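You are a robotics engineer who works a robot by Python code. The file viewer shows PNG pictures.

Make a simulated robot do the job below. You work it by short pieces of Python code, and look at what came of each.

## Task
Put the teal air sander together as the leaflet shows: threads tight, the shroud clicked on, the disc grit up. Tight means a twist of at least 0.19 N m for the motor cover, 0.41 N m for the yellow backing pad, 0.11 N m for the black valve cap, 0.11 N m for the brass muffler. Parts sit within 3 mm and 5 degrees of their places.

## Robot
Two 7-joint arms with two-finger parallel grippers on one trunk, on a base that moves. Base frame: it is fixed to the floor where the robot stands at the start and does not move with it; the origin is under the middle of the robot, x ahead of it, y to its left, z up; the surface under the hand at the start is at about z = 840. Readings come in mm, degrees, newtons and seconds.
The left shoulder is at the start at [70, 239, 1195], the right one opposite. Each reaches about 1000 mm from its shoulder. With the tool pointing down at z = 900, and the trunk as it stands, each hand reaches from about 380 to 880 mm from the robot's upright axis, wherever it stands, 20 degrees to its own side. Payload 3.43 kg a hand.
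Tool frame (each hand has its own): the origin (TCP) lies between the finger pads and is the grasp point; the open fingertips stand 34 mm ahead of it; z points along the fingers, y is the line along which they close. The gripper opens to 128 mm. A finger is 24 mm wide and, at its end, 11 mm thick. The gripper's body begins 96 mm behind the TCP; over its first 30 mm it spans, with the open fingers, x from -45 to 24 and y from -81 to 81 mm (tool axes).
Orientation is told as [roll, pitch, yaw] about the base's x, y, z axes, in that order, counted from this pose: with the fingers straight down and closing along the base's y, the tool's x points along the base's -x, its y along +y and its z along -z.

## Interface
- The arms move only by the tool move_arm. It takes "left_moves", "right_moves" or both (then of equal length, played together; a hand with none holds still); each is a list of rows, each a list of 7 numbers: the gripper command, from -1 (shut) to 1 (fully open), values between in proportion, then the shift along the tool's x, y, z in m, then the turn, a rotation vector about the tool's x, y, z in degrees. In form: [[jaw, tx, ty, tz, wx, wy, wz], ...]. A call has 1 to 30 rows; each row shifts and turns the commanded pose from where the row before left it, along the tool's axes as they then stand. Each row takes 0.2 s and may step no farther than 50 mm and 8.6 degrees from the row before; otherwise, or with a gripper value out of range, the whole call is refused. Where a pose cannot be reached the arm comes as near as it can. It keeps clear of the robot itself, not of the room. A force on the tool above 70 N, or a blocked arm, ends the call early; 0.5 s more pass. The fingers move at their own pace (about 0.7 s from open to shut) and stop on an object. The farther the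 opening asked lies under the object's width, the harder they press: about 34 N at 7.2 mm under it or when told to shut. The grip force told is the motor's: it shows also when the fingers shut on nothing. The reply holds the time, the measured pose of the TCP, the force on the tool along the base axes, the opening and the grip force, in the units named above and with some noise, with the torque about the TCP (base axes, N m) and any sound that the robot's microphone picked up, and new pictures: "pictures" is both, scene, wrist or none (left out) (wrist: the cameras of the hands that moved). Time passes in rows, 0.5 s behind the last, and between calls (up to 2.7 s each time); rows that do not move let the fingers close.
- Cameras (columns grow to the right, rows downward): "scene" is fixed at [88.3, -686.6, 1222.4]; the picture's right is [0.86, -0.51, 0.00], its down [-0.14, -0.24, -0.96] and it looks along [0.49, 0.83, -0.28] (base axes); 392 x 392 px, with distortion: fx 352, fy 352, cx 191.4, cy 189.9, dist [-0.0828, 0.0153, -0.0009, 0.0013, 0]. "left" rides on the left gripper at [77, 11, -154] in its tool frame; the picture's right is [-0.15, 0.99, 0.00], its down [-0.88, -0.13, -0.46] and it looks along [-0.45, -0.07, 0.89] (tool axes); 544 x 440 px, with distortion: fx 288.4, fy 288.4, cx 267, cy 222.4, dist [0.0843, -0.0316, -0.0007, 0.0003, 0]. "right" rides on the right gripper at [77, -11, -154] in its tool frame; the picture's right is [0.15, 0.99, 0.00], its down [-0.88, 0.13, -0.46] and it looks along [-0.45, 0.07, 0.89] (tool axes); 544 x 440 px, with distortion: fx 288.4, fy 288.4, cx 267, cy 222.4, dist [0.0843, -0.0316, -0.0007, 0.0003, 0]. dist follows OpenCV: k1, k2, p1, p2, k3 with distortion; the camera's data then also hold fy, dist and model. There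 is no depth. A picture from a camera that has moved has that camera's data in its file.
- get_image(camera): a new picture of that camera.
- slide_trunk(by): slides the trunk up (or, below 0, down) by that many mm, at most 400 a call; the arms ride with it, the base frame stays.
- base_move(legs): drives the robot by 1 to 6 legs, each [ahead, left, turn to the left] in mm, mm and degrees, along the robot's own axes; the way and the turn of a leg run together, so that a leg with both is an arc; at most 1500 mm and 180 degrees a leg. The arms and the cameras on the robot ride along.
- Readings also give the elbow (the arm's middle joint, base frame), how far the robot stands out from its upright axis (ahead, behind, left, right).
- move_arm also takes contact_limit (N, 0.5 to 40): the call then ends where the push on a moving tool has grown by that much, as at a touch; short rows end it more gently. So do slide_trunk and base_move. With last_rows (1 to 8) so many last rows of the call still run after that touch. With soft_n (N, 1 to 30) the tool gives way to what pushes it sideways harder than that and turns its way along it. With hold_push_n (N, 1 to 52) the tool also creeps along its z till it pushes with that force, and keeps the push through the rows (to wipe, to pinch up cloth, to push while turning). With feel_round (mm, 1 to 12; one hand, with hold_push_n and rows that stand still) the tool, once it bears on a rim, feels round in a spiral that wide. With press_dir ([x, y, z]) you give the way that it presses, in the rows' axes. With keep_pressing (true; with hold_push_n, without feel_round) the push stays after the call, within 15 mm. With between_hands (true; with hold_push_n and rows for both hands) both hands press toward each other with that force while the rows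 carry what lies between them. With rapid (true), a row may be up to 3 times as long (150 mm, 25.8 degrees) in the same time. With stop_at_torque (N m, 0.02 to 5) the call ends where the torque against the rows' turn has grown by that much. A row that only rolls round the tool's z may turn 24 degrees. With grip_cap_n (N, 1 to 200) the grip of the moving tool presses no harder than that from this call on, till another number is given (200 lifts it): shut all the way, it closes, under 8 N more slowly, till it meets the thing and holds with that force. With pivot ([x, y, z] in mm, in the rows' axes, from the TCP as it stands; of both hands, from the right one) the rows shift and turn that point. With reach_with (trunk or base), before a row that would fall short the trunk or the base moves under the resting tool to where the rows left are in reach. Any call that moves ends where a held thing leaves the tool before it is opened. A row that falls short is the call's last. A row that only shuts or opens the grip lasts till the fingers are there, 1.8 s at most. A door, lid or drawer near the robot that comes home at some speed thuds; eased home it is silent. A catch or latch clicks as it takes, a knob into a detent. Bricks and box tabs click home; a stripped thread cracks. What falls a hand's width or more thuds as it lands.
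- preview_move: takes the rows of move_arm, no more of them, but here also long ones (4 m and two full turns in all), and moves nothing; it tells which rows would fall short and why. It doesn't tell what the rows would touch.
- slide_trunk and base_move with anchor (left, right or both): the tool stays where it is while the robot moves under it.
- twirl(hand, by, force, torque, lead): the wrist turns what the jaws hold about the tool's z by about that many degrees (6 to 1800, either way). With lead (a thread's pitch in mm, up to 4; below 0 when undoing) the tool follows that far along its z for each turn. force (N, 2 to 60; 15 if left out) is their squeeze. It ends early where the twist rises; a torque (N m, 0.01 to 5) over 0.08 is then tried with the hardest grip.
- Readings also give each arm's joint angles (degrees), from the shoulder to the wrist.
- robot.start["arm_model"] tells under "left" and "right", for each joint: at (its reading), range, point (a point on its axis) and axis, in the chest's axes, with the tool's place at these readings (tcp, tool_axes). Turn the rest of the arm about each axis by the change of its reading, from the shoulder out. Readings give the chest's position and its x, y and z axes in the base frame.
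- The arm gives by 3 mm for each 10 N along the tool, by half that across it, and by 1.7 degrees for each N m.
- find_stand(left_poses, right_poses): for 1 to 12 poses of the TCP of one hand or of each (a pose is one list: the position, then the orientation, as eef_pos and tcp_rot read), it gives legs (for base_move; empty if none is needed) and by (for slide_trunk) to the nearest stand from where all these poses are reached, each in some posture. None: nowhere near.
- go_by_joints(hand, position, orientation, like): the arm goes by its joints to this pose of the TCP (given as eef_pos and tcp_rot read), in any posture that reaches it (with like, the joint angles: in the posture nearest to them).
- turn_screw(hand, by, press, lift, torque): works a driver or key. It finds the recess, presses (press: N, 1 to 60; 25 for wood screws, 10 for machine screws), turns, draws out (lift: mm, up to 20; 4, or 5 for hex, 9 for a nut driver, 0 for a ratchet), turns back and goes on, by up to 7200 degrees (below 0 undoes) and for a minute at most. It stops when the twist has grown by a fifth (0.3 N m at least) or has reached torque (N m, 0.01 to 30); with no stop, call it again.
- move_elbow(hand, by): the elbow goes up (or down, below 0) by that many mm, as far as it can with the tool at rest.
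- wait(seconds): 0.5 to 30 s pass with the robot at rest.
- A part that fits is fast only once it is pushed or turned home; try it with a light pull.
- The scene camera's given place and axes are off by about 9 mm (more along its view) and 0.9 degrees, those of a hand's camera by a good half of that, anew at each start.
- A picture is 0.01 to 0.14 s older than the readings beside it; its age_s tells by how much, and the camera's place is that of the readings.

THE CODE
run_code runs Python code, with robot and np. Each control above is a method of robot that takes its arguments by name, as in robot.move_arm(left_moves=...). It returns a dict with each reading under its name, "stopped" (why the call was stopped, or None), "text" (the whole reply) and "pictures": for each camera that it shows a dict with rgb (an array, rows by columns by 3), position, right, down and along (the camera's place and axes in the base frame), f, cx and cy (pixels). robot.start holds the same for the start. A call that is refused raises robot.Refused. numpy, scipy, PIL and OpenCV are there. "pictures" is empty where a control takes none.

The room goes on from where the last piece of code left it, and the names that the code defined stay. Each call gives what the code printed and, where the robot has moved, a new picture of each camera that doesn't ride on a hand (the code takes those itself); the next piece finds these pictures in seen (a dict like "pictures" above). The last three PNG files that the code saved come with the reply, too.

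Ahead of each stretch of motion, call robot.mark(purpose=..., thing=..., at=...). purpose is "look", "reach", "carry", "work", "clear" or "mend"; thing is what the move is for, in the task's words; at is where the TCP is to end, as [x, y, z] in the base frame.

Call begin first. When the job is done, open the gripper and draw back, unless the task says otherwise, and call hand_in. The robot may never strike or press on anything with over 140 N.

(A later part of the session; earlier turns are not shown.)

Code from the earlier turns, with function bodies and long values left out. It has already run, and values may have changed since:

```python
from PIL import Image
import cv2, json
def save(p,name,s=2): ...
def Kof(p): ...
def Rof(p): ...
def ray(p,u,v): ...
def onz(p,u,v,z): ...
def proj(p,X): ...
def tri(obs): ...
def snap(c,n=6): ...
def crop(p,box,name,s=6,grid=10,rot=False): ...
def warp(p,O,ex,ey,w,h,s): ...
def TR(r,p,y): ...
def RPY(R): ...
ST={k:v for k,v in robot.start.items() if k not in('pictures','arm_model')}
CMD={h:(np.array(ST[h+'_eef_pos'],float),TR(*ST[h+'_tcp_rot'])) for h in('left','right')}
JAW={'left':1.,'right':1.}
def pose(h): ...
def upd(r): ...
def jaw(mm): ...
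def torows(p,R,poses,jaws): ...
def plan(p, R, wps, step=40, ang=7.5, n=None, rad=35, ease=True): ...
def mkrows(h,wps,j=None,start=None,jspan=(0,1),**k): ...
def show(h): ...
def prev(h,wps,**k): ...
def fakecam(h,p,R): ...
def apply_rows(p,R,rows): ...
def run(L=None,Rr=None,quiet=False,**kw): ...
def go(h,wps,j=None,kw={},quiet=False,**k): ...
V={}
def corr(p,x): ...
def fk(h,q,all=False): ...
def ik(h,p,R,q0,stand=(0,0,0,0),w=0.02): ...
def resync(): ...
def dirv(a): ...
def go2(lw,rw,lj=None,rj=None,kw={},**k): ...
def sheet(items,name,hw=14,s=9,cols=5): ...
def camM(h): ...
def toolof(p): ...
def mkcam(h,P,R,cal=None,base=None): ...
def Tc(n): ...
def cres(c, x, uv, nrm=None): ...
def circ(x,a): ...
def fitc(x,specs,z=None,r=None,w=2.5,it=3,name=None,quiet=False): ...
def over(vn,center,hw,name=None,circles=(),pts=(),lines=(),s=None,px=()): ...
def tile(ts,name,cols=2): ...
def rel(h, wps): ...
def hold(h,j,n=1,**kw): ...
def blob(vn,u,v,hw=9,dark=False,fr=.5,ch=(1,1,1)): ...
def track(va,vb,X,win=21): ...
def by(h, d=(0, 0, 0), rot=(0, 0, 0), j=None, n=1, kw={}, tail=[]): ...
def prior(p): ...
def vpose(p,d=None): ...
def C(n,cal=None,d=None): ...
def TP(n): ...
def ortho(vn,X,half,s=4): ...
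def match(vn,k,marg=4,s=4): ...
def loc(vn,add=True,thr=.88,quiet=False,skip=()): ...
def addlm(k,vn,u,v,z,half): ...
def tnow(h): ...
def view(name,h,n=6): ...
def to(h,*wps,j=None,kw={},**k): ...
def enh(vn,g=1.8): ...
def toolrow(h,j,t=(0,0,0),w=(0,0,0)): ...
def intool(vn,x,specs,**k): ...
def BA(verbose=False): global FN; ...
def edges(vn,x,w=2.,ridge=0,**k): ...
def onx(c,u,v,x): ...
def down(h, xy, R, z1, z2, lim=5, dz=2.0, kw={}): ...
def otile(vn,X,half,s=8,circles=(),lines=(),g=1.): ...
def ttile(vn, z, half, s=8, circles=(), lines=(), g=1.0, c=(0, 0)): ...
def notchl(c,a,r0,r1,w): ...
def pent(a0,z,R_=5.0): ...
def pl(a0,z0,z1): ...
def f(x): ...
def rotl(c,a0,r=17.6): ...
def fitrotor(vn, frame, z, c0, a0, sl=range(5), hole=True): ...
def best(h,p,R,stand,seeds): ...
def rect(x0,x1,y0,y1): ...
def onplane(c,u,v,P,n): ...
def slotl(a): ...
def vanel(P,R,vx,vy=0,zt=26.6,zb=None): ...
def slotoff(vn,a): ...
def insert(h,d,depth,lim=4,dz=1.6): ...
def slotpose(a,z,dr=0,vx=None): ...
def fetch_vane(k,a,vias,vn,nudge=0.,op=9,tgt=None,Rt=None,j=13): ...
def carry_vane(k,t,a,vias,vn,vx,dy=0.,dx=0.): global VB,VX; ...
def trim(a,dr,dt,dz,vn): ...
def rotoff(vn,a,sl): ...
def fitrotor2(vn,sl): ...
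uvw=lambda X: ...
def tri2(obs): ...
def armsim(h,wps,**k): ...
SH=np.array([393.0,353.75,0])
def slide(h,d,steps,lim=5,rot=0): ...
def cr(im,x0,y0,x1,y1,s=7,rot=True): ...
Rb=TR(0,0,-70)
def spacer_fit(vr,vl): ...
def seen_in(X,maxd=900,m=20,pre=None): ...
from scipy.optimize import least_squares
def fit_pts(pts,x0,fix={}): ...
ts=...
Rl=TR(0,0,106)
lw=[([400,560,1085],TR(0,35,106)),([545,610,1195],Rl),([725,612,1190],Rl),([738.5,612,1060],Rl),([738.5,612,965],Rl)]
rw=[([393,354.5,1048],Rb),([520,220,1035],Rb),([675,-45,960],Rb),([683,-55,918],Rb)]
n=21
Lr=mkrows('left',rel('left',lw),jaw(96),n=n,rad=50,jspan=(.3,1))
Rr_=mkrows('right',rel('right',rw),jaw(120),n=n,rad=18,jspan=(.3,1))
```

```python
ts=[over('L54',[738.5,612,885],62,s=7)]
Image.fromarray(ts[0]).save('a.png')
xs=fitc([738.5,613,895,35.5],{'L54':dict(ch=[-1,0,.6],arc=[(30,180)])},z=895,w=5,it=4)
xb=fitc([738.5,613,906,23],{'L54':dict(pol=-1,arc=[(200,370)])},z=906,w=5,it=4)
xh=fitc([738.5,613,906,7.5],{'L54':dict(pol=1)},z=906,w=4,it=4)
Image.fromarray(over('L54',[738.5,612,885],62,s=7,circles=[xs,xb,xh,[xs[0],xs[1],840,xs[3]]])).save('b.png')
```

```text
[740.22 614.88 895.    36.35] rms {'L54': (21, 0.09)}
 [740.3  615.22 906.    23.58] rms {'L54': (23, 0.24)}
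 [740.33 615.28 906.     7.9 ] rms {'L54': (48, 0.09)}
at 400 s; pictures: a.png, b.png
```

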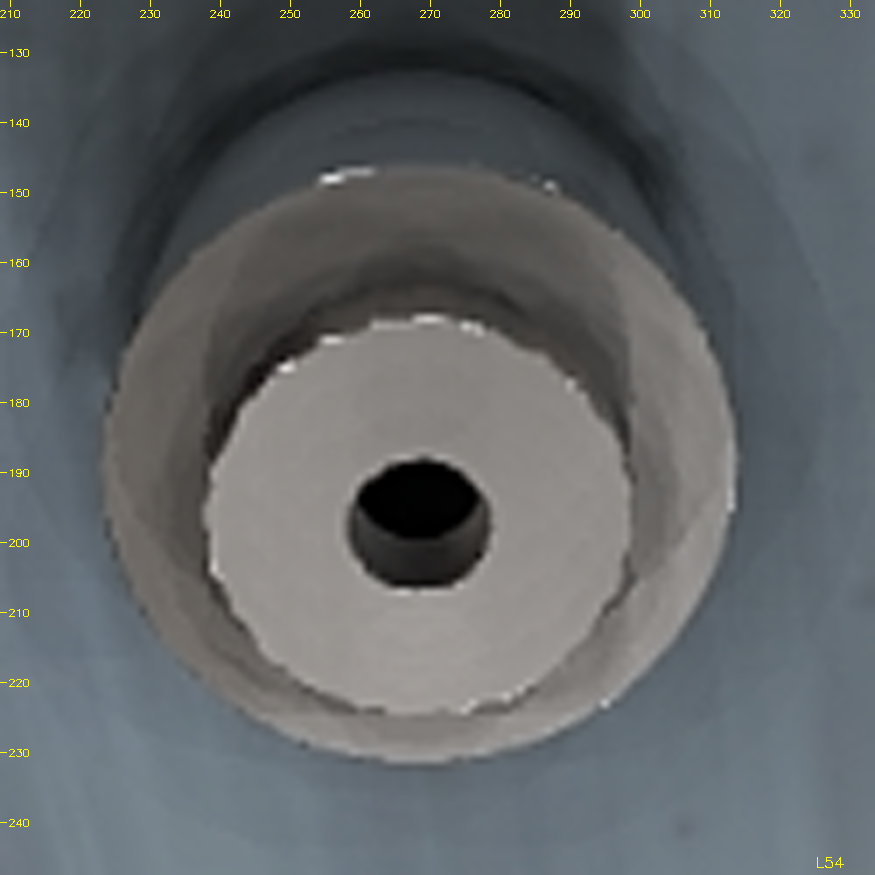

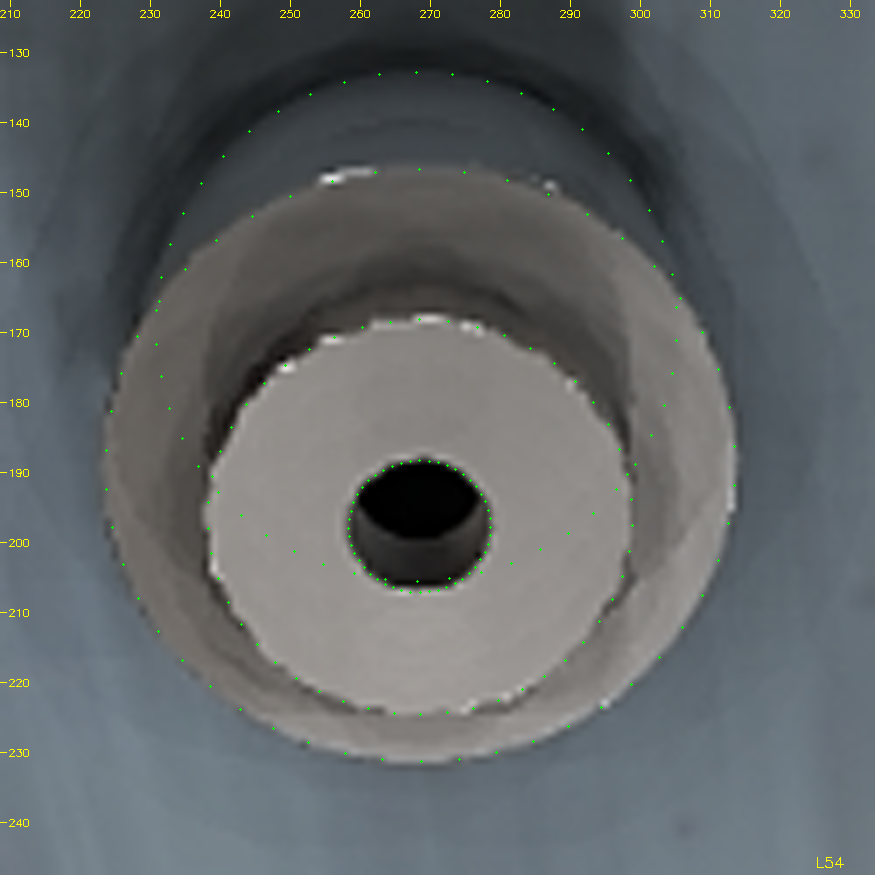

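```python
armsim('left',rel('left',[([740.2,614.9,902],Rl)]))
to('left',([740.2,614.9,902],Rl),j=jaw(86),step=20,kw=dict(contact_limit=10))
print(ST['left_elbow'])
view('L55','left'); print(TP('L55')[0])
x,t=intool('L55',[740.2,614.9,907,7.9],dict(pol=1),z=907,w=4,it=4); print(x,t)
x,t=intool('L55',[740.2,614.9,895,36.3],dict(pol=0,arc=[(60,150),(240,330)]),z=895,w=3,it=4); print(x,t)
xj=fitc([740.2,615,907,7.9],{'L54':dict(pol=1),'L55':dict(pol=1)},w=2)
Image.fromarray(cv2.resize(V['L55']['rgb'],None,fx=2,fy=2,interpolation=cv2.INTER_CUBIC)).save('a.png')
```

```text
[738. 612. 949.] [ 62.  24. -80.  64.  68. -78. 131.] 0.0 [ 429.  723. 1269.] forearm axis to leaflet 119 hand to leaflet 85 max u 959
[738. 614. 918.] [ 60.  22. -80.  59.  67. -75. 129.] 0.0 [ 430.  710. 1255.] forearm axis to leaflet 95 hand to leaflet 110 max u 960
[738. 615. 904.] [ 59.  21. -80.  57.  67. -73. 127.] 0.0 [ 430.  704. 1248.] forearm axis to leaflet 85 hand to leaflet 122 max u 960
    ["left joints allow a turn about the tool's z of: [300.0, -50.0]"]
left pos [739.7 613.9 902.8] rot [  0.2  -0.1 106. ] F [-0.3, 0.2, -0.1] T [0.02, 0.01, 0.0] open 85.7 grip 0.1 q [59.5, 20.6, -79.2, 56.2, 66.2, -73.9, 127.2] stop None
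   miss [-0.88 -0.82  0.42]
[426.7, 698.5, 1248.7]
[739.32 614.08 902.42]
[740.19 614.44 907.     7.88] [-0.12 -0.92 -4.58]
[740.06 614.41 895.    36.23] [-0.1  -0.82  7.42]
 [740.1  615.89 904.44   7.98] rms {'L54': (48, 0.1), 'L55': (48, 0.12)}
at 404 s; pictures: scene, a.png
```

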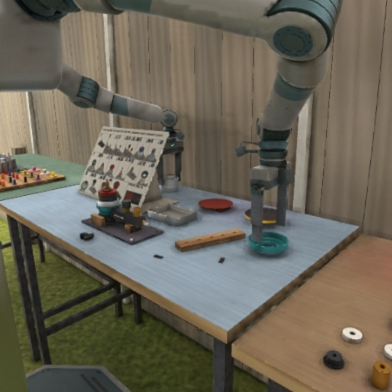

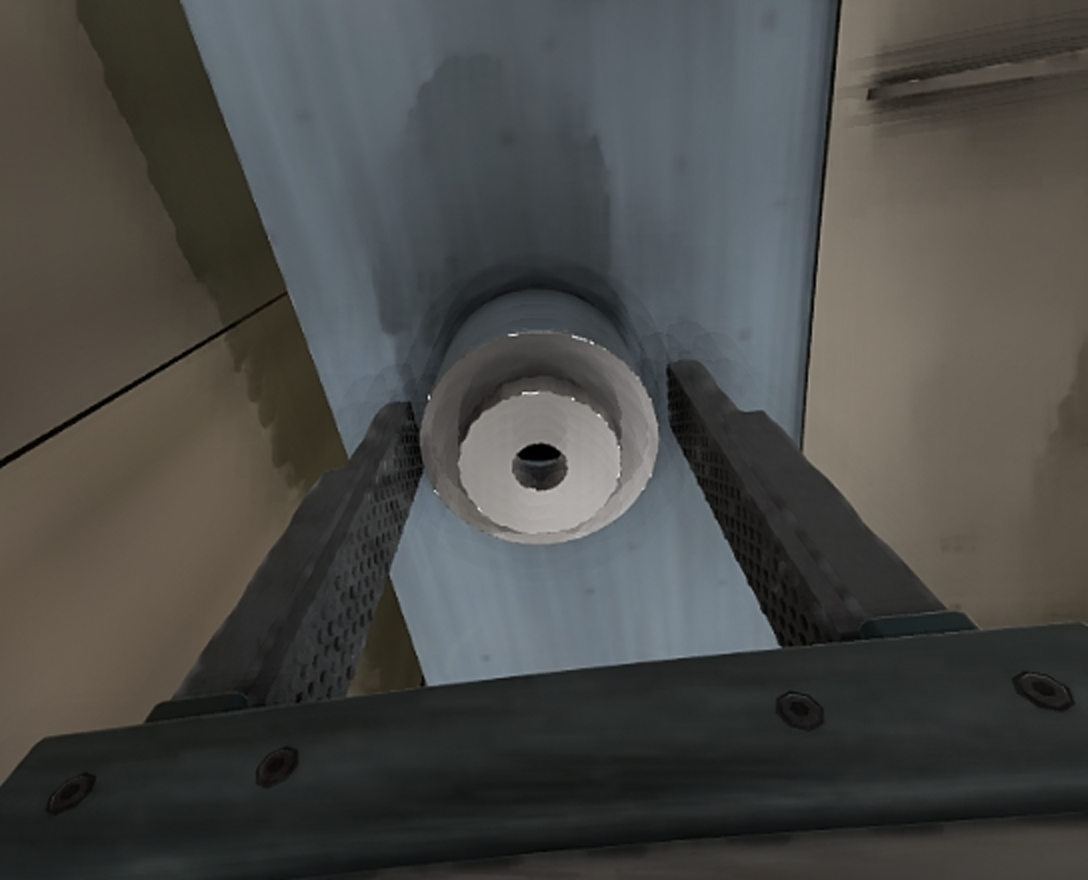

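```python
def coverfit(v,x0,zb=840,camdir=286,r=None):
    cx_,cy_,r_,zs,zt=x0
    for it in range(3):
        Eb=edges(v,[cx_,cy_,zb,r_],w=2.,pol=-1,arc=[(camdir-50,camdir+50)],n=72)
        Es=np.r_[edges(v,[cx_,cy_,zs,r_],w=2.,pol=0,n=72)]
        Eh=edges(v,[cx_,cy_,zt,7.9],w=2.,pol=1)
        c=C(v)
        def f(y): return np.r_[cres(c,np.array([y[0],y[1],zb,y[2]]),Eb),cres(c,np.array([y[0],y[1],y[3],y[2]]),Es),cres(c,np.array([y[0],y[1],y[4],y[5]]),Eh)]
        s=least_squares(f,[cx_,cy_,r_,zs,zt,7.9],loss='cauchy',f_scale=.3); cx_,cy_,r_,zs,zt=s.x[:5]
    P,R_=TP(v); print(v,s.x,len(Eb),len(Es),np.median(np.abs(s.fun)),'tool',R_.T@(np.array([cx_,cy_,zs])-P)); return s.x
a=coverfit('L54',[740.2,614.9,36.3,895,907]); b=coverfit('L55',[740.1,614.4,36.25,895,907])
Image.fromarray(over('L55',[740,614,885],70,s=6,circles=[[b[0],b[1],840,b[2]],[b[0],b[1],b[3],b[2]],[b[0],b[1],b[4],23.5],[b[0],b[1],b[3],23.5]])).save('b.png')
```

```text
L54 [740.23 615.38  36.77 893.38 905.73   7.9 ] 21 65 0.11364407529459705 tool [-4.16 -1.46 71.6 ]
L55 [740.06 615.1   36.72 893.38 905.8    7.94] 21 59 0.16251555155729214 tool [-0.76 -1.01  9.04]
at 404 s; pictures: b.png
```

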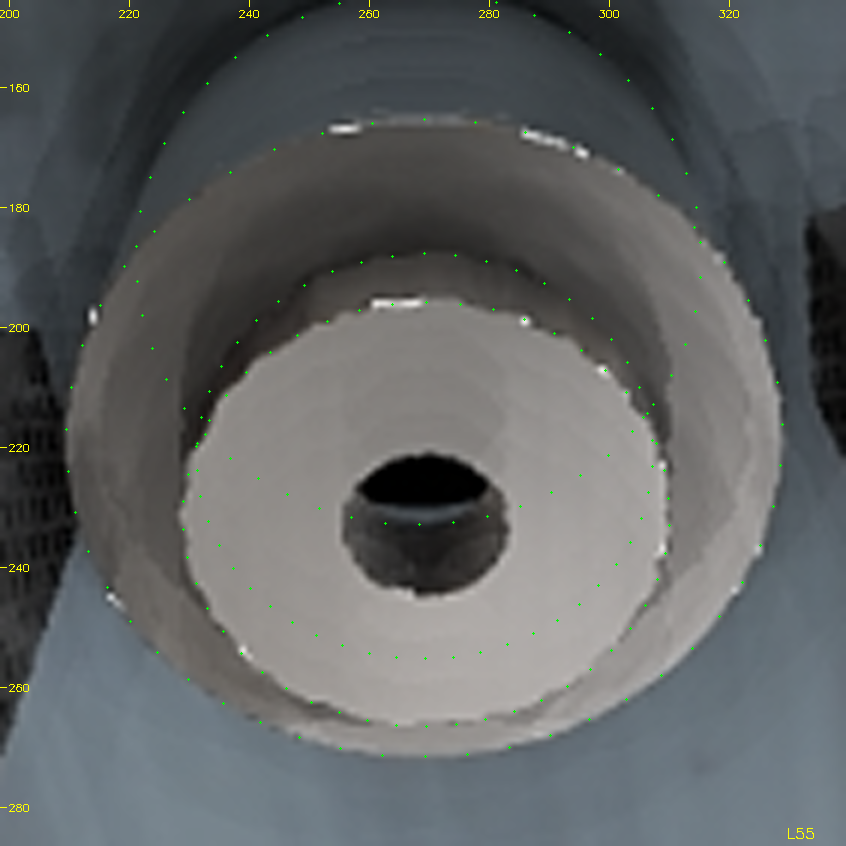

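```python
run(L=[toolrow('left',jaw(80),(-0.9,-1.0,0)),[-1,0,0,0,0,0,0]],grip_cap_n=28)
view('L56','left'); b=coverfit('L56',b[:5])
P,Rt=TP('L56'); TC=Rt.T@(np.array([b[0],b[1],b[3]])-P); print(TC,RPY(Rt))
lw=[([739,614,1040],Rl),([722,612,1215],TR(0,0,125)),([545,590,1225],TR(0,0,180)),([440,440,1130],TR(0,0,235)),([396,360,1082],TR(0,0,268)),([393.2,353.8,1066],TR(0,0,270))]
armsim('left',lw,rad=50,ang=8.2); prev('left',lw,rad=50,ang=8.2)
```

```text
left pos [740.1 614.8 903.8] rot [  0.1   0.  106. ] F [-1.1, -1.0, 1.0] T [0.0, -0.04, 0.01] open 72.6 grip 27.0 q [59.5, 20.7, -79.1, 56.1, 66.2, -73.7, 127.0] stop None
   err [ 1.4  -1.69  0.12]
    ["left joints allow a turn about the tool's z of: [300.0, -50.0]"]
L56 [739.98 615.32  37.   893.44 905.93   7.98] 21 61 0.1213080067067193 tool [-0.38  0.17 10.16]
[-0.38  0.17 10.16] [  0.02   0.   106.01]
[739. 616. 925.] [ 60.  23. -79.  60.  67. -76. 129.] 0.0 [ 429.  713. 1256.] forearm axis to leaflet 100 hand to leaflet 104 max u 961
[739. 615. 965.] [ 63.  25. -78.  65.  68. -80. 131.] 0.0 [ 428.  728. 1274.] forearm axis to leaflet 130 hand to leaflet 76 max u 961
[ 739.  615. 1004.] [ 65.  26. -77.  70.  69. -83. 133.] 0.0 [ 429.  739. 1291.] forearm axis to leaflet 159 hand to leaflet 62 max u 961
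[ 738.  614. 1044.] [ 67.  28. -76.  73.  70. -87. 135.] 0.0 [ 429.  749. 1309.] forearm axis to leaflet 189 hand to leaflet 70 max u 959
[ 735.  614. 1083.] [ 69.  29. -75.  77.  72. -91. 141.] 0.0 [ 429.  757. 1324.] forearm axis to leaflet 216 hand to leaflet 92 max u 958
[ 731.  613. 1123.] [ 72.  30. -73.  80.  73. -94. 147.] 0.0 [ 429.  765. 1342.] forearm axis to leaflet 243 hand to leaflet 123 max u 955
[ 727.  613. 1162.] [ 74.  30. -72.  82.  75. -98. 153.] 0.0 [ 430.  770. 1359.] forearm axis to leaflet 267 hand to leaflet 158 max u 952
[ 720.  612. 1195.] [  76.   31.  -70.   84.   77. -101.  158.] 0.0 [ 429.  775. 1374.] forearm axis to leaflet 286 hand to leaflet 189 max u 945
[ 703.  610. 1213.] [  77.   33.  -69.   88.   78. -103.  168.] 0.0 [ 422.  784. 1378.] forearm axis to leaflet 293 hand to leaflet 204 max u 928
[ 679.  607. 1217.] [  66.   30.  -51.   93.   69. -115.  172.] 11.7 [ 415.  769. 1316.] forearm axis to leaflet 243 hand to leaflet 209 max u 906
[ 653.  603. 1219.] [  62.   32.  -46.   95.   69. -115.  172.] 47.7 [ 397.  778. 1299.] forearm axis to leaflet 237 hand to leaflet 210 max u 889
[ 627.  600. 1220.] [  57.   34.  -40.   99.   68. -115.  172.] 82.8 [ 374.  785. 1273.] forearm axis to leaflet 229 hand to leaflet 212 max u 870
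[ 601.  597. 1222.] [  48.   34.  -30.  105.   64. -115.  172.] 116.3 [ 341.  784. 1233.] forearm axis to leaflet 226 hand to leaflet 212 max u 849
[ 575.  594. 1223.] [  35.   31.  -15.  116.   54. -115.  172.] 146.5 [ 295.  755. 1164.] forearm axis to leaflet 228 hand to leaflet 215 max u 826
[ 551.  586. 1221.] [  18.   14.   -2.  132.   27. -115.  172.] 167.3 [ 248.  634. 1068.] forearm axis to leaflet 240 hand to leaflet 211 max u 802
[ 532.  570. 1213.] [  18.  -23.    2.  133.  -43. -115.  141.] 141.7 [ 310.  369. 1087.] forearm axis to leaflet 260 hand to leaflet 205 max u 778
[ 516.  549. 1199.] [  12.  -23.   -3.  137.  -41. -115.  153.] 139.7 [ 272.  357. 1073.] forearm axis to leaflet 276 hand to leaflet 199 max u 753
[ 501.  527. 1185.] [   6.  -23.   -7.  140.  -40. -115.  165.] 135.5 [ 237.  345. 1065.] forearm axis to leaflet 289 hand to leaflet 193 max u 735
[ 485.  505. 1171.] [   2.  -23.  -10.  142.  -40. -115.  172.] 130.6 [ 207.  335. 1061.] forearm axis to leaflet 301 hand to leaflet 185 max u 715
[ 470.  483. 1157.] [  -1.  -23.  -12.  144.  -41. -115.  172.] 133.4 [ 185.  329. 1059.] forearm axis to leaflet 309 hand to leaflet 179 max u 693
[ 455.  461. 1143.] [  -4.  -23.  -13.  144.  -43. -115.  172.] 146.3 [ 169.  324. 1058.] forearm axis to leaflet 316 hand to leaflet 175 max u 669
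[ 441.  439. 1130.] [  -6.  -23.  -13.  144.  -45. -115.  172.] 167.2 [ 154.  319. 1059.] forearm axis to leaflet 321 hand to leaflet 173 max u 645
[ 429.  419. 1117.] [  -8.  -23.  -14.  144.  -45. -115.  172.] 193.2 [ 141.  316. 1059.] forearm axis to leaflet 325 hand to leaflet 173 max u 620
[ 418.  399. 1106.] [ -10.  -23.  -14.  144.  -46. -115.  172.] 222.6 [ 130.  313. 1060.] forearm axis to leaflet 328 hand to leaflet 175 max u 596
[ 407.  380. 1094.] [ -11.  -23.  -13.  144.  -45. -115.  172.] 254.1 [ 119.  310. 1061.] forearm axis to leaflet 331 hand to leaflet 180 max u 579
[ 396.  360. 1081.] [ -13.  -23.  -12.  144.  -44. -115.  172.] 286.8 [ 108.  308. 1062.] forearm axis to leaflet 334 hand to leaflet 187 max u 565
[ 393.  354. 1066.] [ -14.  -23.   -8.  144.  -38. -115.  172.] 294.3 [ 100.  308. 1063.] forearm axis to leaflet 329 hand to leaflet 183 max u 560
27 rows
left hand would fall short: row 11, 12, 13, 14, 15, 16, 17, 18, 19, 20, 21, 22, 23, 24, 25, 26, 27 (row 11: joint 3, 7 at its end (1 is at the shoulder); short by 11.0 mm and 3.0 degrees; another posture of the arm reaches the last pose; with reach_with the robot looks for a place from which the rows are in reach)
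at 405 s; pictures: scene
```

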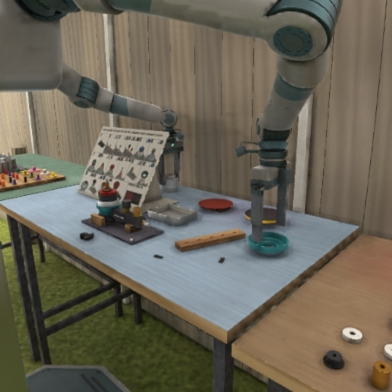

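```python
lw=[([739,614,1040],Rl),([724,608,1205],TR(0,0,100)),([555,560,1218],TR(0,0,80)),([450,430,1125],TR(0,0,58)),([396,358,1082],TR(0,0,46)),([393.2,353.8,1067],TR(0,0,45))]
armsim('left',lw,rad=50); prev('left',lw,rad=50)
edge=np.array([np.array([647,421,1104.])+t*np.array([-119,401,3.]) for t in np.linspace(0,1,60)])
nl=np.cross([-119,401,3.],[-145,-41,-260.]); nl/=np.linalg.norm(nl)
for p,R_ in plan(*CMD['left'],lw,rad=50)[0]:
    b_=p-[0,0,63.6]; dh=np.linalg.norm(edge[:,:2]-b_[:2],axis=1).min()-37; print(p.round(),'cover to top edge: horiz',round(dh),'vert',round(b_[2]-1106),'to plane',round((b_-edge[0])@nl))
```

```text
[739. 616. 925.] [ 60.  23. -79.  60.  67. -76. 129.] 0.0 [ 429.  713. 1256.] forearm axis to leaflet 100 hand to leaflet 104 max u 961
[739. 615. 965.] [ 63.  25. -78.  65.  68. -79. 131.] 0.0 [ 428.  728. 1274.] forearm axis to leaflet 130 hand to leaflet 77 max u 961
[ 739.  615. 1004.] [ 65.  26. -78.  69.  69. -83. 133.] 0.0 [ 429.  739. 1292.] forearm axis to leaflet 159 hand to leaflet 62 max u 961
[ 738.  614. 1043.] [ 68.  28. -77.  73.  71. -87. 135.] 0.0 [ 429.  749. 1310.] forearm axis to leaflet 189 hand to leaflet 70 max u 959
[ 735.  612. 1082.] [ 70.  29. -76.  77.  73. -90. 135.] 0.0 [ 430.  758. 1329.] forearm axis to leaflet 218 hand to leaflet 93 max u 958
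[ 732.  611. 1121.] [ 73.  30. -75.  79.  75. -93. 135.] 0.0 [ 431.  765. 1347.] forearm axis to leaflet 245 hand to leaflet 124 max u 955
[ 728.  610. 1160.] [ 76.  30. -74.  82.  77. -96. 136.] 0.0 [ 432.  770. 1366.] forearm axis to leaflet 271 hand to leaflet 159 max u 952
[ 716.  606. 1190.] [ 78.  32. -74.  85.  79. -99. 137.] 0.0 [ 428.  778. 1380.] forearm axis to leaflet 290 hand to leaflet 185 max u 940
[ 691.  599. 1206.] [  78.   34.  -73.   92.   81. -100.  137.] 0.0 [ 418.  790. 1387.] forearm axis to leaflet 300 hand to leaflet 197 max u 916
[ 654.  588. 1210.] [  78.   37.  -73.  100.   82. -101.  138.] 0.0 [ 402.  805. 1386.] forearm axis to leaflet 305 hand to leaflet 201 max u 881
[ 617.  577. 1213.] [  77.   39.  -73.  108.   84. -102.  139.] 0.0 [ 387.  818. 1385.] forearm axis to leaflet 309 hand to leaflet 209 max u 843
[ 580.  565. 1214.] [  77.   41.  -73.  116.   85. -102.  140.] 0.0 [ 376.  826. 1383.] forearm axis to leaflet 313 hand to leaflet 210 max u 806
[ 550.  548. 1207.] [  76.   42.  -73.  122.   85. -102.  142.] 0.0 [ 372.  828. 1379.] forearm axis to leaflet 312 hand to leaflet 199 max u 772
[ 526.  524. 1192.] [  74.   40.  -74.  127.   83. -101.  143.] 0.0 [ 377.  821. 1366.] forearm axis to leaflet 299 hand to leaflet 183 max u 742
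[ 504.  497. 1173.] [  72.   38.  -76.  130.   81. -101.  144.] 0.0 [ 387.  809. 1350.] forearm axis to leaflet 281 hand to leaflet 166 max u 713
[ 482.  470. 1154.] [  70.   35.  -78.  134.   78. -101.  146.] 0.0 [ 398.  793. 1333.] forearm axis to leaflet 262 hand to leaflet 155 max u 684
[ 461.  443. 1135.] [  68.   32.  -81.  136.   75. -101.  147.] 0.0 [ 410.  773. 1314.] forearm axis to leaflet 243 hand to leaflet 152 max u 654
[ 440.  416. 1117.] [  66.   28.  -84.  138.   71. -102.  148.] 0.0 [ 423.  749. 1295.] forearm axis to leaflet 224 hand to leaflet 158 max u 623
[ 418.  388. 1100.] [  64.   23.  -87.  139.   68. -103.  149.] 0.0 [ 434.  720. 1274.] forearm axis to leaflet 206 hand to leaflet 173 max u 592
[ 397.  360. 1082.] [  61.   19.  -91.  140.   64. -103.  149.] 0.0 [ 443.  689. 1253.] forearm axis to leaflet 189 hand to leaflet 194 max u 561
[ 393.  354. 1067.] [  60.   18.  -93.  139.   62. -103.  148.] 0.0 [ 440.  683. 1243.] forearm axis to leaflet 185 hand to leaflet 194 max u 554
21 rows
every row is in reach
[739. 616. 925.] cover to top edge: horiz 106 vert -244 to plane -246
[739. 615. 965.] cover to top edge: horiz 106 vert -205 to plane -226
[ 739.  615. 1004.] cover to top edge: horiz 106 vert -166 to plane -207
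[ 738.  614. 1043.] cover to top edge: horiz 105 vert -127 to plane -186
[ 735.  612. 1082.] cover to top edge: horiz 102 vert -88 to plane -164
[ 732.  611. 1121.] cover to top edge: horiz 98 vert -48 to plane -141
[ 728.  610. 1160.] cover to top edge: horiz 94 vert -10 to plane -118
[ 716.  606. 1190.] cover to top edge: horiz 82 vert 21 to plane -92
[ 691.  599. 1206.] cover to top edge: horiz 55 vert 37 to plane -61
[ 654.  588. 1210.] cover to top edge: horiz 18 vert 41 to plane -26
[ 617.  577. 1213.] cover to top edge: horiz -21 vert 44 to plane 9
[ 580.  565. 1214.] cover to top edge: horiz -14 vert 45 to plane 43
[ 550.  548. 1207.] cover to top edge: horiz 20 vert 38 to plane 69
[ 526.  524. 1192.] cover to top edge: horiz 50 vert 22 to plane 87
[ 504.  497. 1173.] cover to top edge: horiz 78 vert 3 to plane 102
[ 482.  470. 1154.] cover to top edge: horiz 107 vert -16 to plane 117
[ 461.  443. 1135.] cover to top edge: horiz 135 vert -35 to plane 132
[ 440.  416. 1117.] cover to top edge: horiz 163 vert -53 to plane 148
[ 418.  388. 1100.] cover to top edge: horiz 192 vert -70 to plane 164
[ 397.  360. 1082.] cover to top edge: horiz 220 vert -87 to plane 179
[ 393.  354. 1067.] cover to top edge: horiz 225 vert -103 to plane 177
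at 405 s; pictures: scene
```

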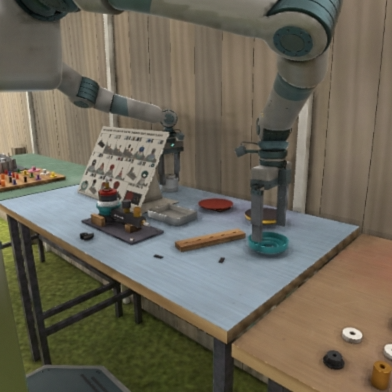

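```python
robot.mark(purpose='carry',thing='motor cover',at=[393.2,353.8,980])
lw=[([739,614,1040],Rl),([726,608,1215],TR(0,0,100)),([555,560,1226],TR(0,0,80)),([450,430,1128],TR(0,0,58)),([396,358,1084],TR(0,0,46)),([393.2,353.8,1068],TR(0,0,45))]
to('left',*lw,rad=50); print(ST['left_elbow'])
view('L57','left'); loc('L57')
Image.fromarray(cv2.resize(V['L57']['rgb'],None,fx=2,fy=2,interpolation=cv2.INTER_CUBIC)).save('a.png')
```

```text
["left joints allow a turn about the tool's z of: [360.0, -30.0]"]
left pos [ 392.5  355.  1067.2] rot [-0.2  0.  45. ] F [-0.7, 0.1, -2.5] T [0.01, -0.01, 0.02] open 72.6 grip 26.8 q [63.0, 17.9, -95.2, 138.9, 62.6, -100.4, 149.7] stop None
   miss [-0.74  1.17 -0.92]
[444.0, 686.6, 1259.8]
L57 d [-0.35 -0.   -0.01  0.    0.01 -0.09] {'boltA': [-0.1, 0.1], 'boltB': [0.2, -0.2], 'boltD': [-0.1, 0.1]}
    L57 pose [ 392.11  354.97 1067.07] [-0.15 -0.02 45.  ] n 3
at 410 s; pictures: scene, a.png
```

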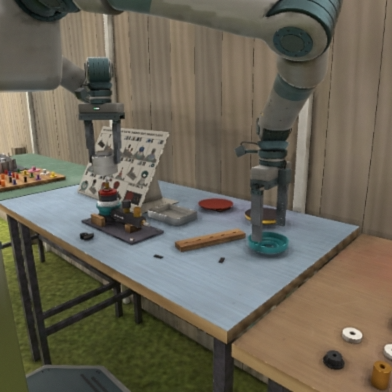

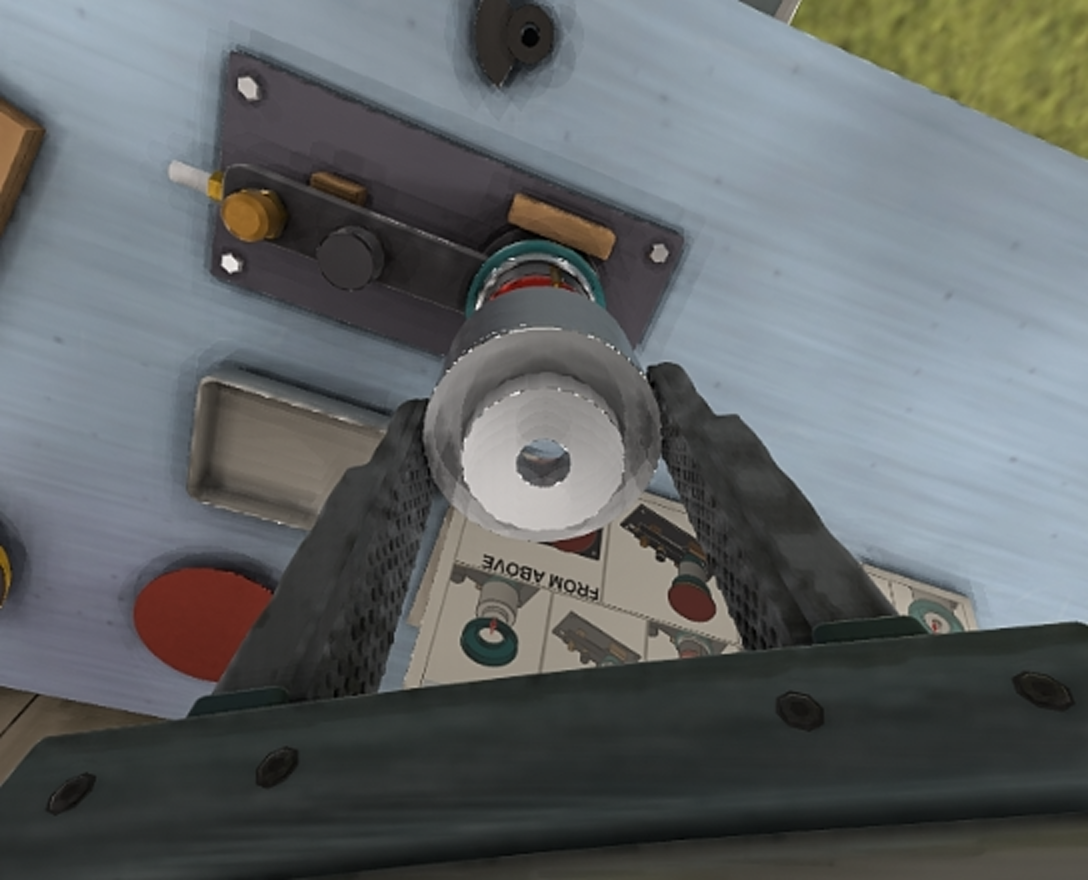

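```python
def cover_now(v):
    P,Rt=TP(v); X=P+Rt@TC; T_=P+Rt@(TC-[0,0,12.5]); Bt=P+Rt@(TC+[0,0,53.4])
    a=fitc([X[0],X[1],X[2],37],{v:dict(arc=[(20,70),(170,280)],n=72)},z=X[2],r=37,w=1.5,quiet=True)
    h=fitc([T_[0],T_[1],T_[2],7.95],{v:dict(n=48)},z=T_[2],r=7.95,w=1.5,quiet=True)
    print('shoulder',X,'fit',a[:2]-X[:2],'top',T_,'fit',h[:2]-T_[:2],'bottom',Bt)
    return X,T_,Bt
X,T_,Bt=cover_now('L57')
Image.fromarray(over('L57',(270,195),80,s=5,circles=[[*X,37],[*T_,7.95],[*T_,23.5],[*Bt,37],[SH[0],SH[1],917.7,31.2],[SH[0],SH[1],946.3,29]])).save('b.png')
```

```text
shoulder [ 392.29  355.34 1056.91] fit [-0.2   0.11] top [ 392.26  355.36 1069.41] fit [-0.08 -0.08] bottom [ 392.4   355.25 1003.51]
at 410 s; pictures: b.png
```

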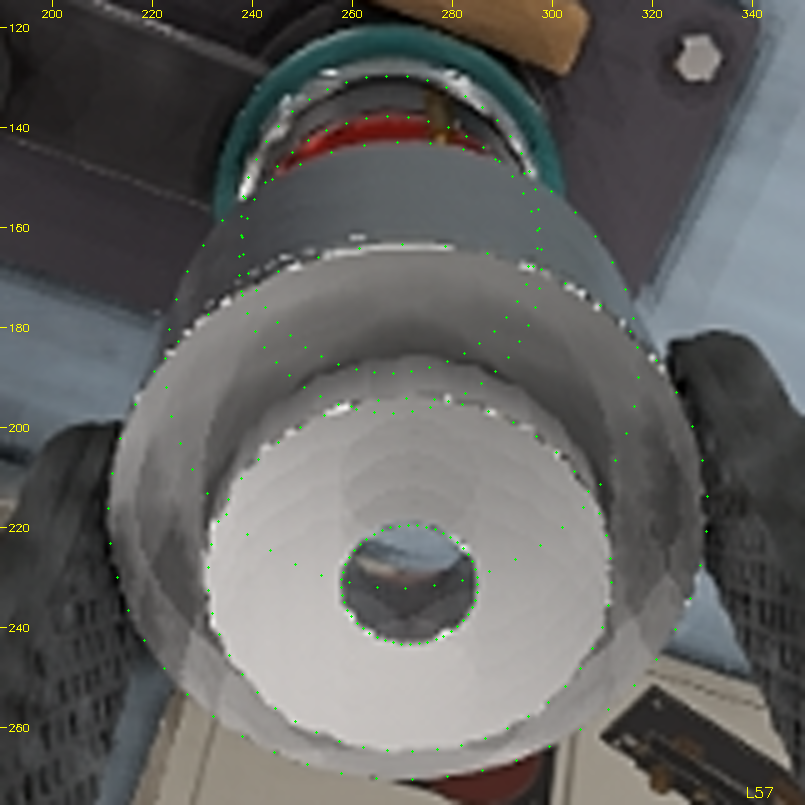

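```python
slide('left',[0.7,-1.4,0],[4.7]*11,lim=6)
view('L58','left'); loc('L58'); X,T_,Bt=cover_now('L58')
Image.fromarray(over('L58',(270,195),80,s=5,circles=[[*X,37],[*T_,7.95],[*T_,23.5],[*Bt,37],[SH[0],SH[1],917.7,31.2],[SH[0],SH[1],946.3,29]])).save('b.png')
```

```text
left pos [ 392.9  353.  1015.2] rot [-0.1  0.1 45. ] F [1.3, 0.1, -1.7] T [0.05, 0.01, 0.0] open 72.6 grip 26.4 q [59.0, 19.2, -99.9, 134.1, 54.9, -96.4, 145.5] stop None
   err [ 0.54 -0.88 -1.18]
    ["left joints allow a turn about the tool's z of: [360.0, -40.0]"]
L58 d [ 0.42  0.19 -0.37  0.02 -0.03  0.01] {'boltA': [-0.1, -0.1], 'boltB': [0.1, 0.1], 'boltD': [-0.0, -0.1]}
    L58 pose [ 393.24  353.39 1014.39] [-0.04  0.02 45.  ] n 3
shoulder [ 393.39  353.77 1004.23] fit [-0.03  0.05] top [ 393.39  353.78 1016.73] fit [-0.24 -0.11] bottom [393.41 353.73 950.83]
at 413 s; pictures: scene, b.png
```

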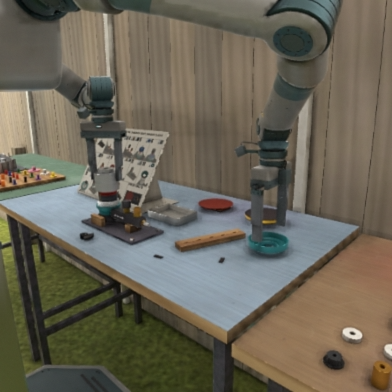

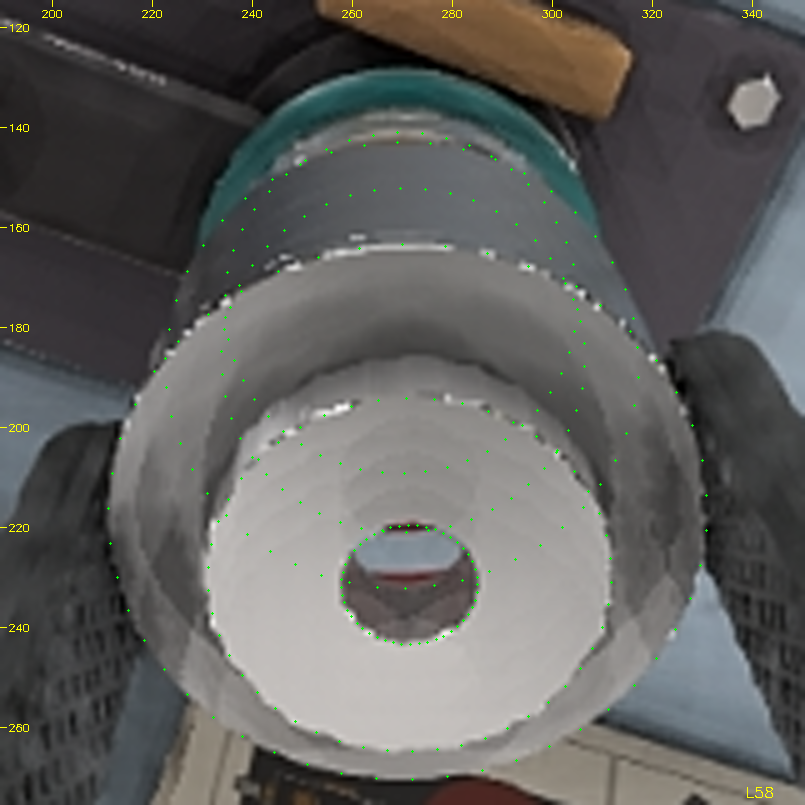

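```python
slide('left',[-0.2,0.15,0],[2.0]*4+[3.5]*5+[1.6]*14,lim=6)
view('L59','left'); loc('L59'); X,T_,Bt=cover_now('L59')
Image.fromarray(over('L59',(270,195),80,s=5,circles=[[*X,37],[*T_,7.95],[*Bt,37],[SH[0],SH[1],994.2,3.1]])).save('b.png')
```

```text
left pos [392.6 353.1 976.7] rot [-0.1  0.  45. ] F [-1.0, 1.2, -0.9] T [0.03, 0.1, 0.02] open 72.1 grip 26.4 q [56.3, 19.8, -102.9, 130.0, 50.2, -93.0, 142.8] stop stopped in row 22 (left hand): the force on the tool changed by as much as was asked; the commanded pose now lies on the row's line, as far along as the tool got
   err [0. 0. 0.]
    ["left joints allow a turn about the tool's z of: [350.0, -50.0]", "stopped in row 22 (left hand): the force on the tool changed by as much as was asked; the commanded pose now lies on the row's line, as far along as the tool got"]
L59 d [-0.06  0.43 -0.95  0.04 -0.01 -0.02] {'boltA': [-0.1, -0.0], 'boltB': [0.1, 0.0], 'boltD': [-0.1, -0.0]}
    L59 pose [393.09 353.8  974.61] [-0.05 -0.04 45.03] n 3
shoulder [393.25 354.18 964.44] fit [-0.12  0.05] top [393.24 354.18 976.94] fit [-0.11 -0.05] bottom [393.32 354.18 911.04]
at 418 s; pictures: scene, b.png
```

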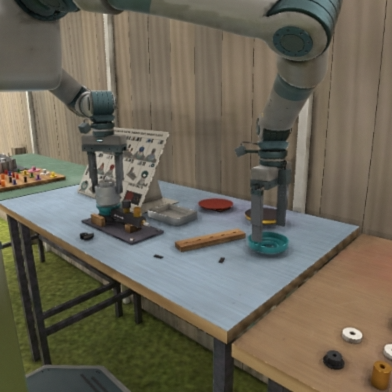

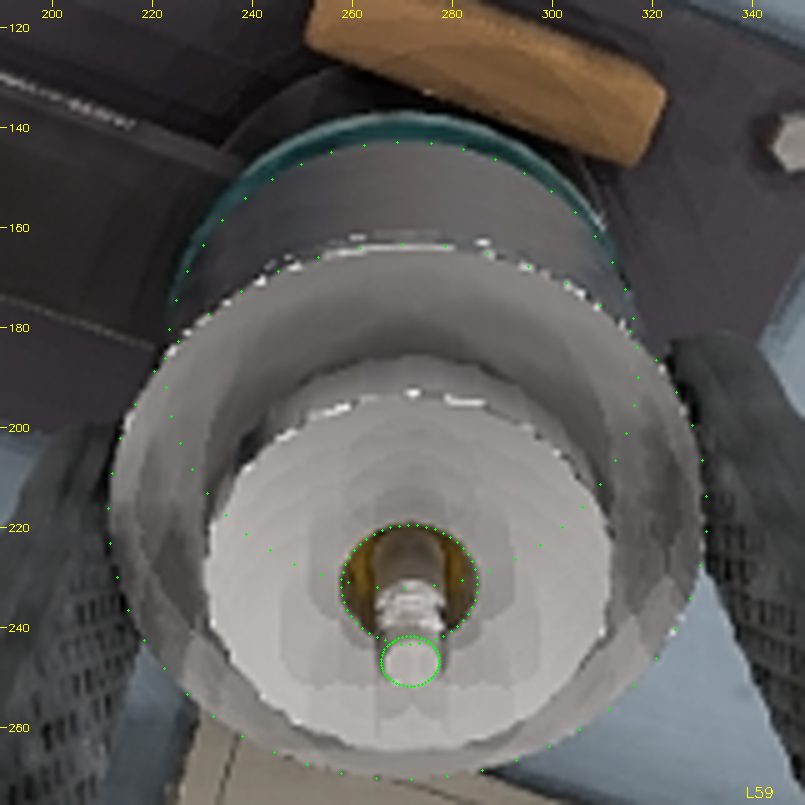

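```python
robot.mark(purpose='work',thing='motor cover',at=[393.1,353.8,969])
h='left'
r=run(L=[toolrow(h,-1)]*2+[toolrow(h,-1,w=(0,0,12))]*25,hold_push_n=6,stop_at_torque=.15,grip_cap_n=20)
print(ST['left_elbow'])
view('L60','left'); loc('L60'); X,T_,Bt=cover_now('L60')
Image.fromarray(cv2.resize(V['L60']['rgb'],None,fx=2,fy=2,interpolation=cv2.INTER_CUBIC)).save('a.png')
```

```text
left pos [392.9 352.3 973.1] rot [ -0.1   0.1 105.3] F [-0.4, 4.0, 1.3] T [-0.06, -0.02, 0.07] open 72.4 grip 20.6 q [96.0, -9.9, -147.7, 129.9, 47.7, -44.3, -114.6] stop None
   err [0. 0. 0.]
    ["left joints allow a turn about the tool's z of: [50.0, -350.0]"]
[540.5, 512.4, 1469.3]
    L60 pose [393.33 352.88 972.58] [ -0.07   0.02 105.33] n 0
shoulder [393.08 353.2  962.41] fit [ 0.2 -0.1] top [393.06 353.2  974.91] fit [ 0.04 -0.16] bottom [393.15 353.2  909.01]
at 424 s; pictures: scene, a.png
```

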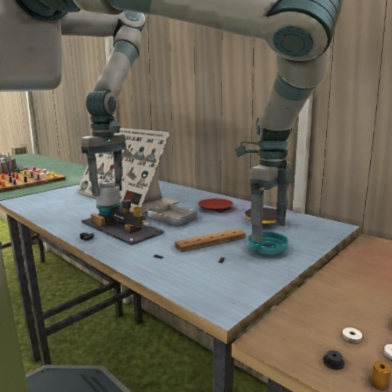

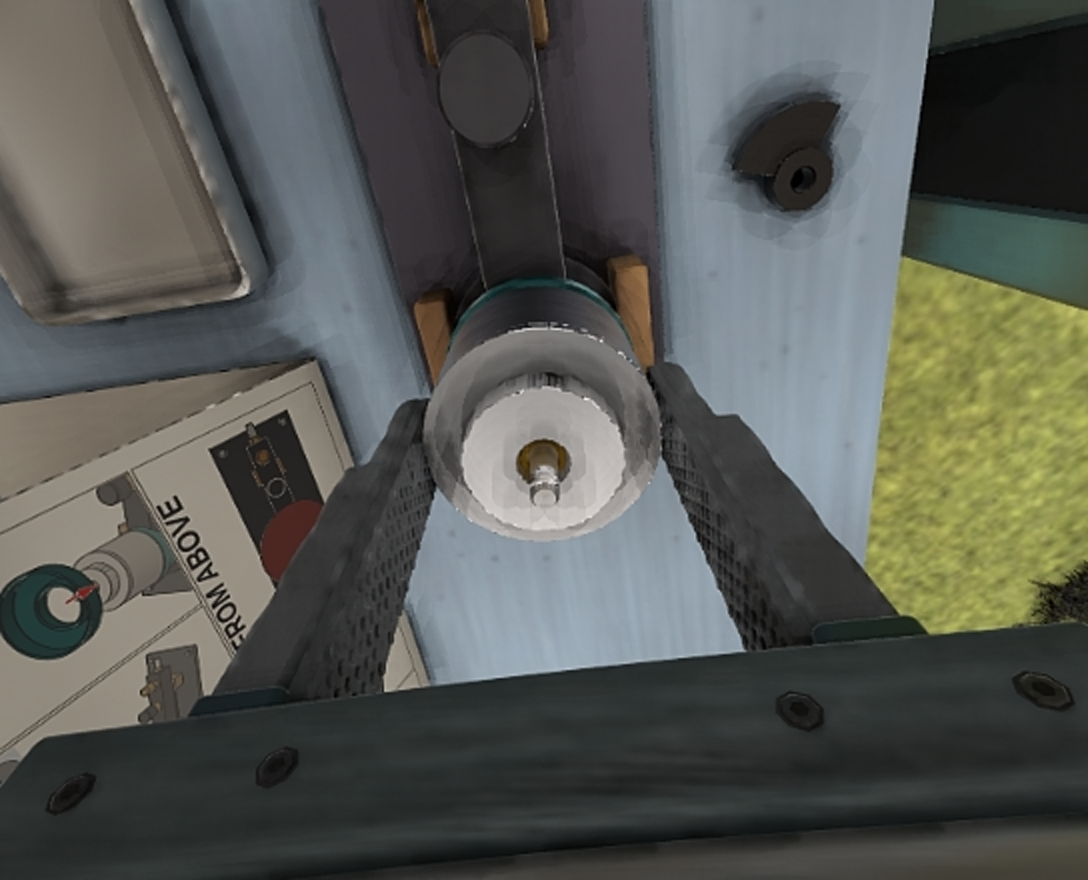

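```python
hold('left',-1,grip_cap_n=200) if False else None
r=robot.twirl(hand='left',by=1200,force=18,torque=0.28,lead=2.0); upd(r); resync(); print(r['text'])
JAW['left']=jaw([v for k,v in ST.items() if k.startswith('left') and 'open' in k][0])
view('L61','left'); loc('L61')
Image.fromarray(cv2.resize(V['L61']['rgb'],None,fx=2,fy=2,interpolation=cv2.INTER_CUBIC)).save('a.png')
```

```text
clock: 485.9
left_eef_pos: [392.9, 352.8, 971.1]
left_tcp_rot: [-0.2, -0.2, -139.8]
left_ft_force: [-0.3, 0.2, -0.5]
left_mean force: [0.12, -0.35, -0.23]
left_wrist_torque: [-0.01, 0.04, 0.0]
left_opening: 89.9
left_grasp_force: 0.0
left_joint angles: [69.3, 15.1, -117.8, 129.4, 52.9, -79.4, -31.9]
left_elbow: [464.0, 672.7, 1290.3]
right_eef_pos: [684.0, -56.6, 919.9]
right_tcp_rot: [0.2, -0.3, -69.6]
right_ft_force: [0.5, -0.1, 0.5]
right_mean force: [0.17, -0.03, 0.1]
right_wrist_torque: [0.0, -0.01, -0.03]
right_opening: 120.7
right_grasp_force: 0.0
right_joint angles: [61.5, 64.4, -99.8, 101.7, -112.6, 58.6, -50.3]
right_elbow: [514.2, -280.0, 1345.2]
trunk travel left (down, up): [-932.0, 8.0]
robot x, y, heading: [109.7, 241.3, 14.9]
stands out: [560.0, 299.0, 404.0, 690.0]
chest position: [110.9, 241.9, 1451.5]
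chest axes: [[0.9658, 0.2591, -0.0034], [-0.2591, 0.9658, 0.0015], [0.0037, -0.0006, 1.0]]
fingers rolled: 769.0
strokes: 7
stopped: the twist at the wrist rose to the torque asked for
L61 d [ 0.1   0.5   0.16 -0.06  0.01 -0.07] {'boltA': [-0.3, 0.0], 'boltC': [0.1, -0.2], 'dv2': [0.2, 0.2]}
    L61 pose [393.36 353.92 970.44] [  -0.14   -0.24 -139.79] n 3
at 486 s; pictures: scene, a.png
```

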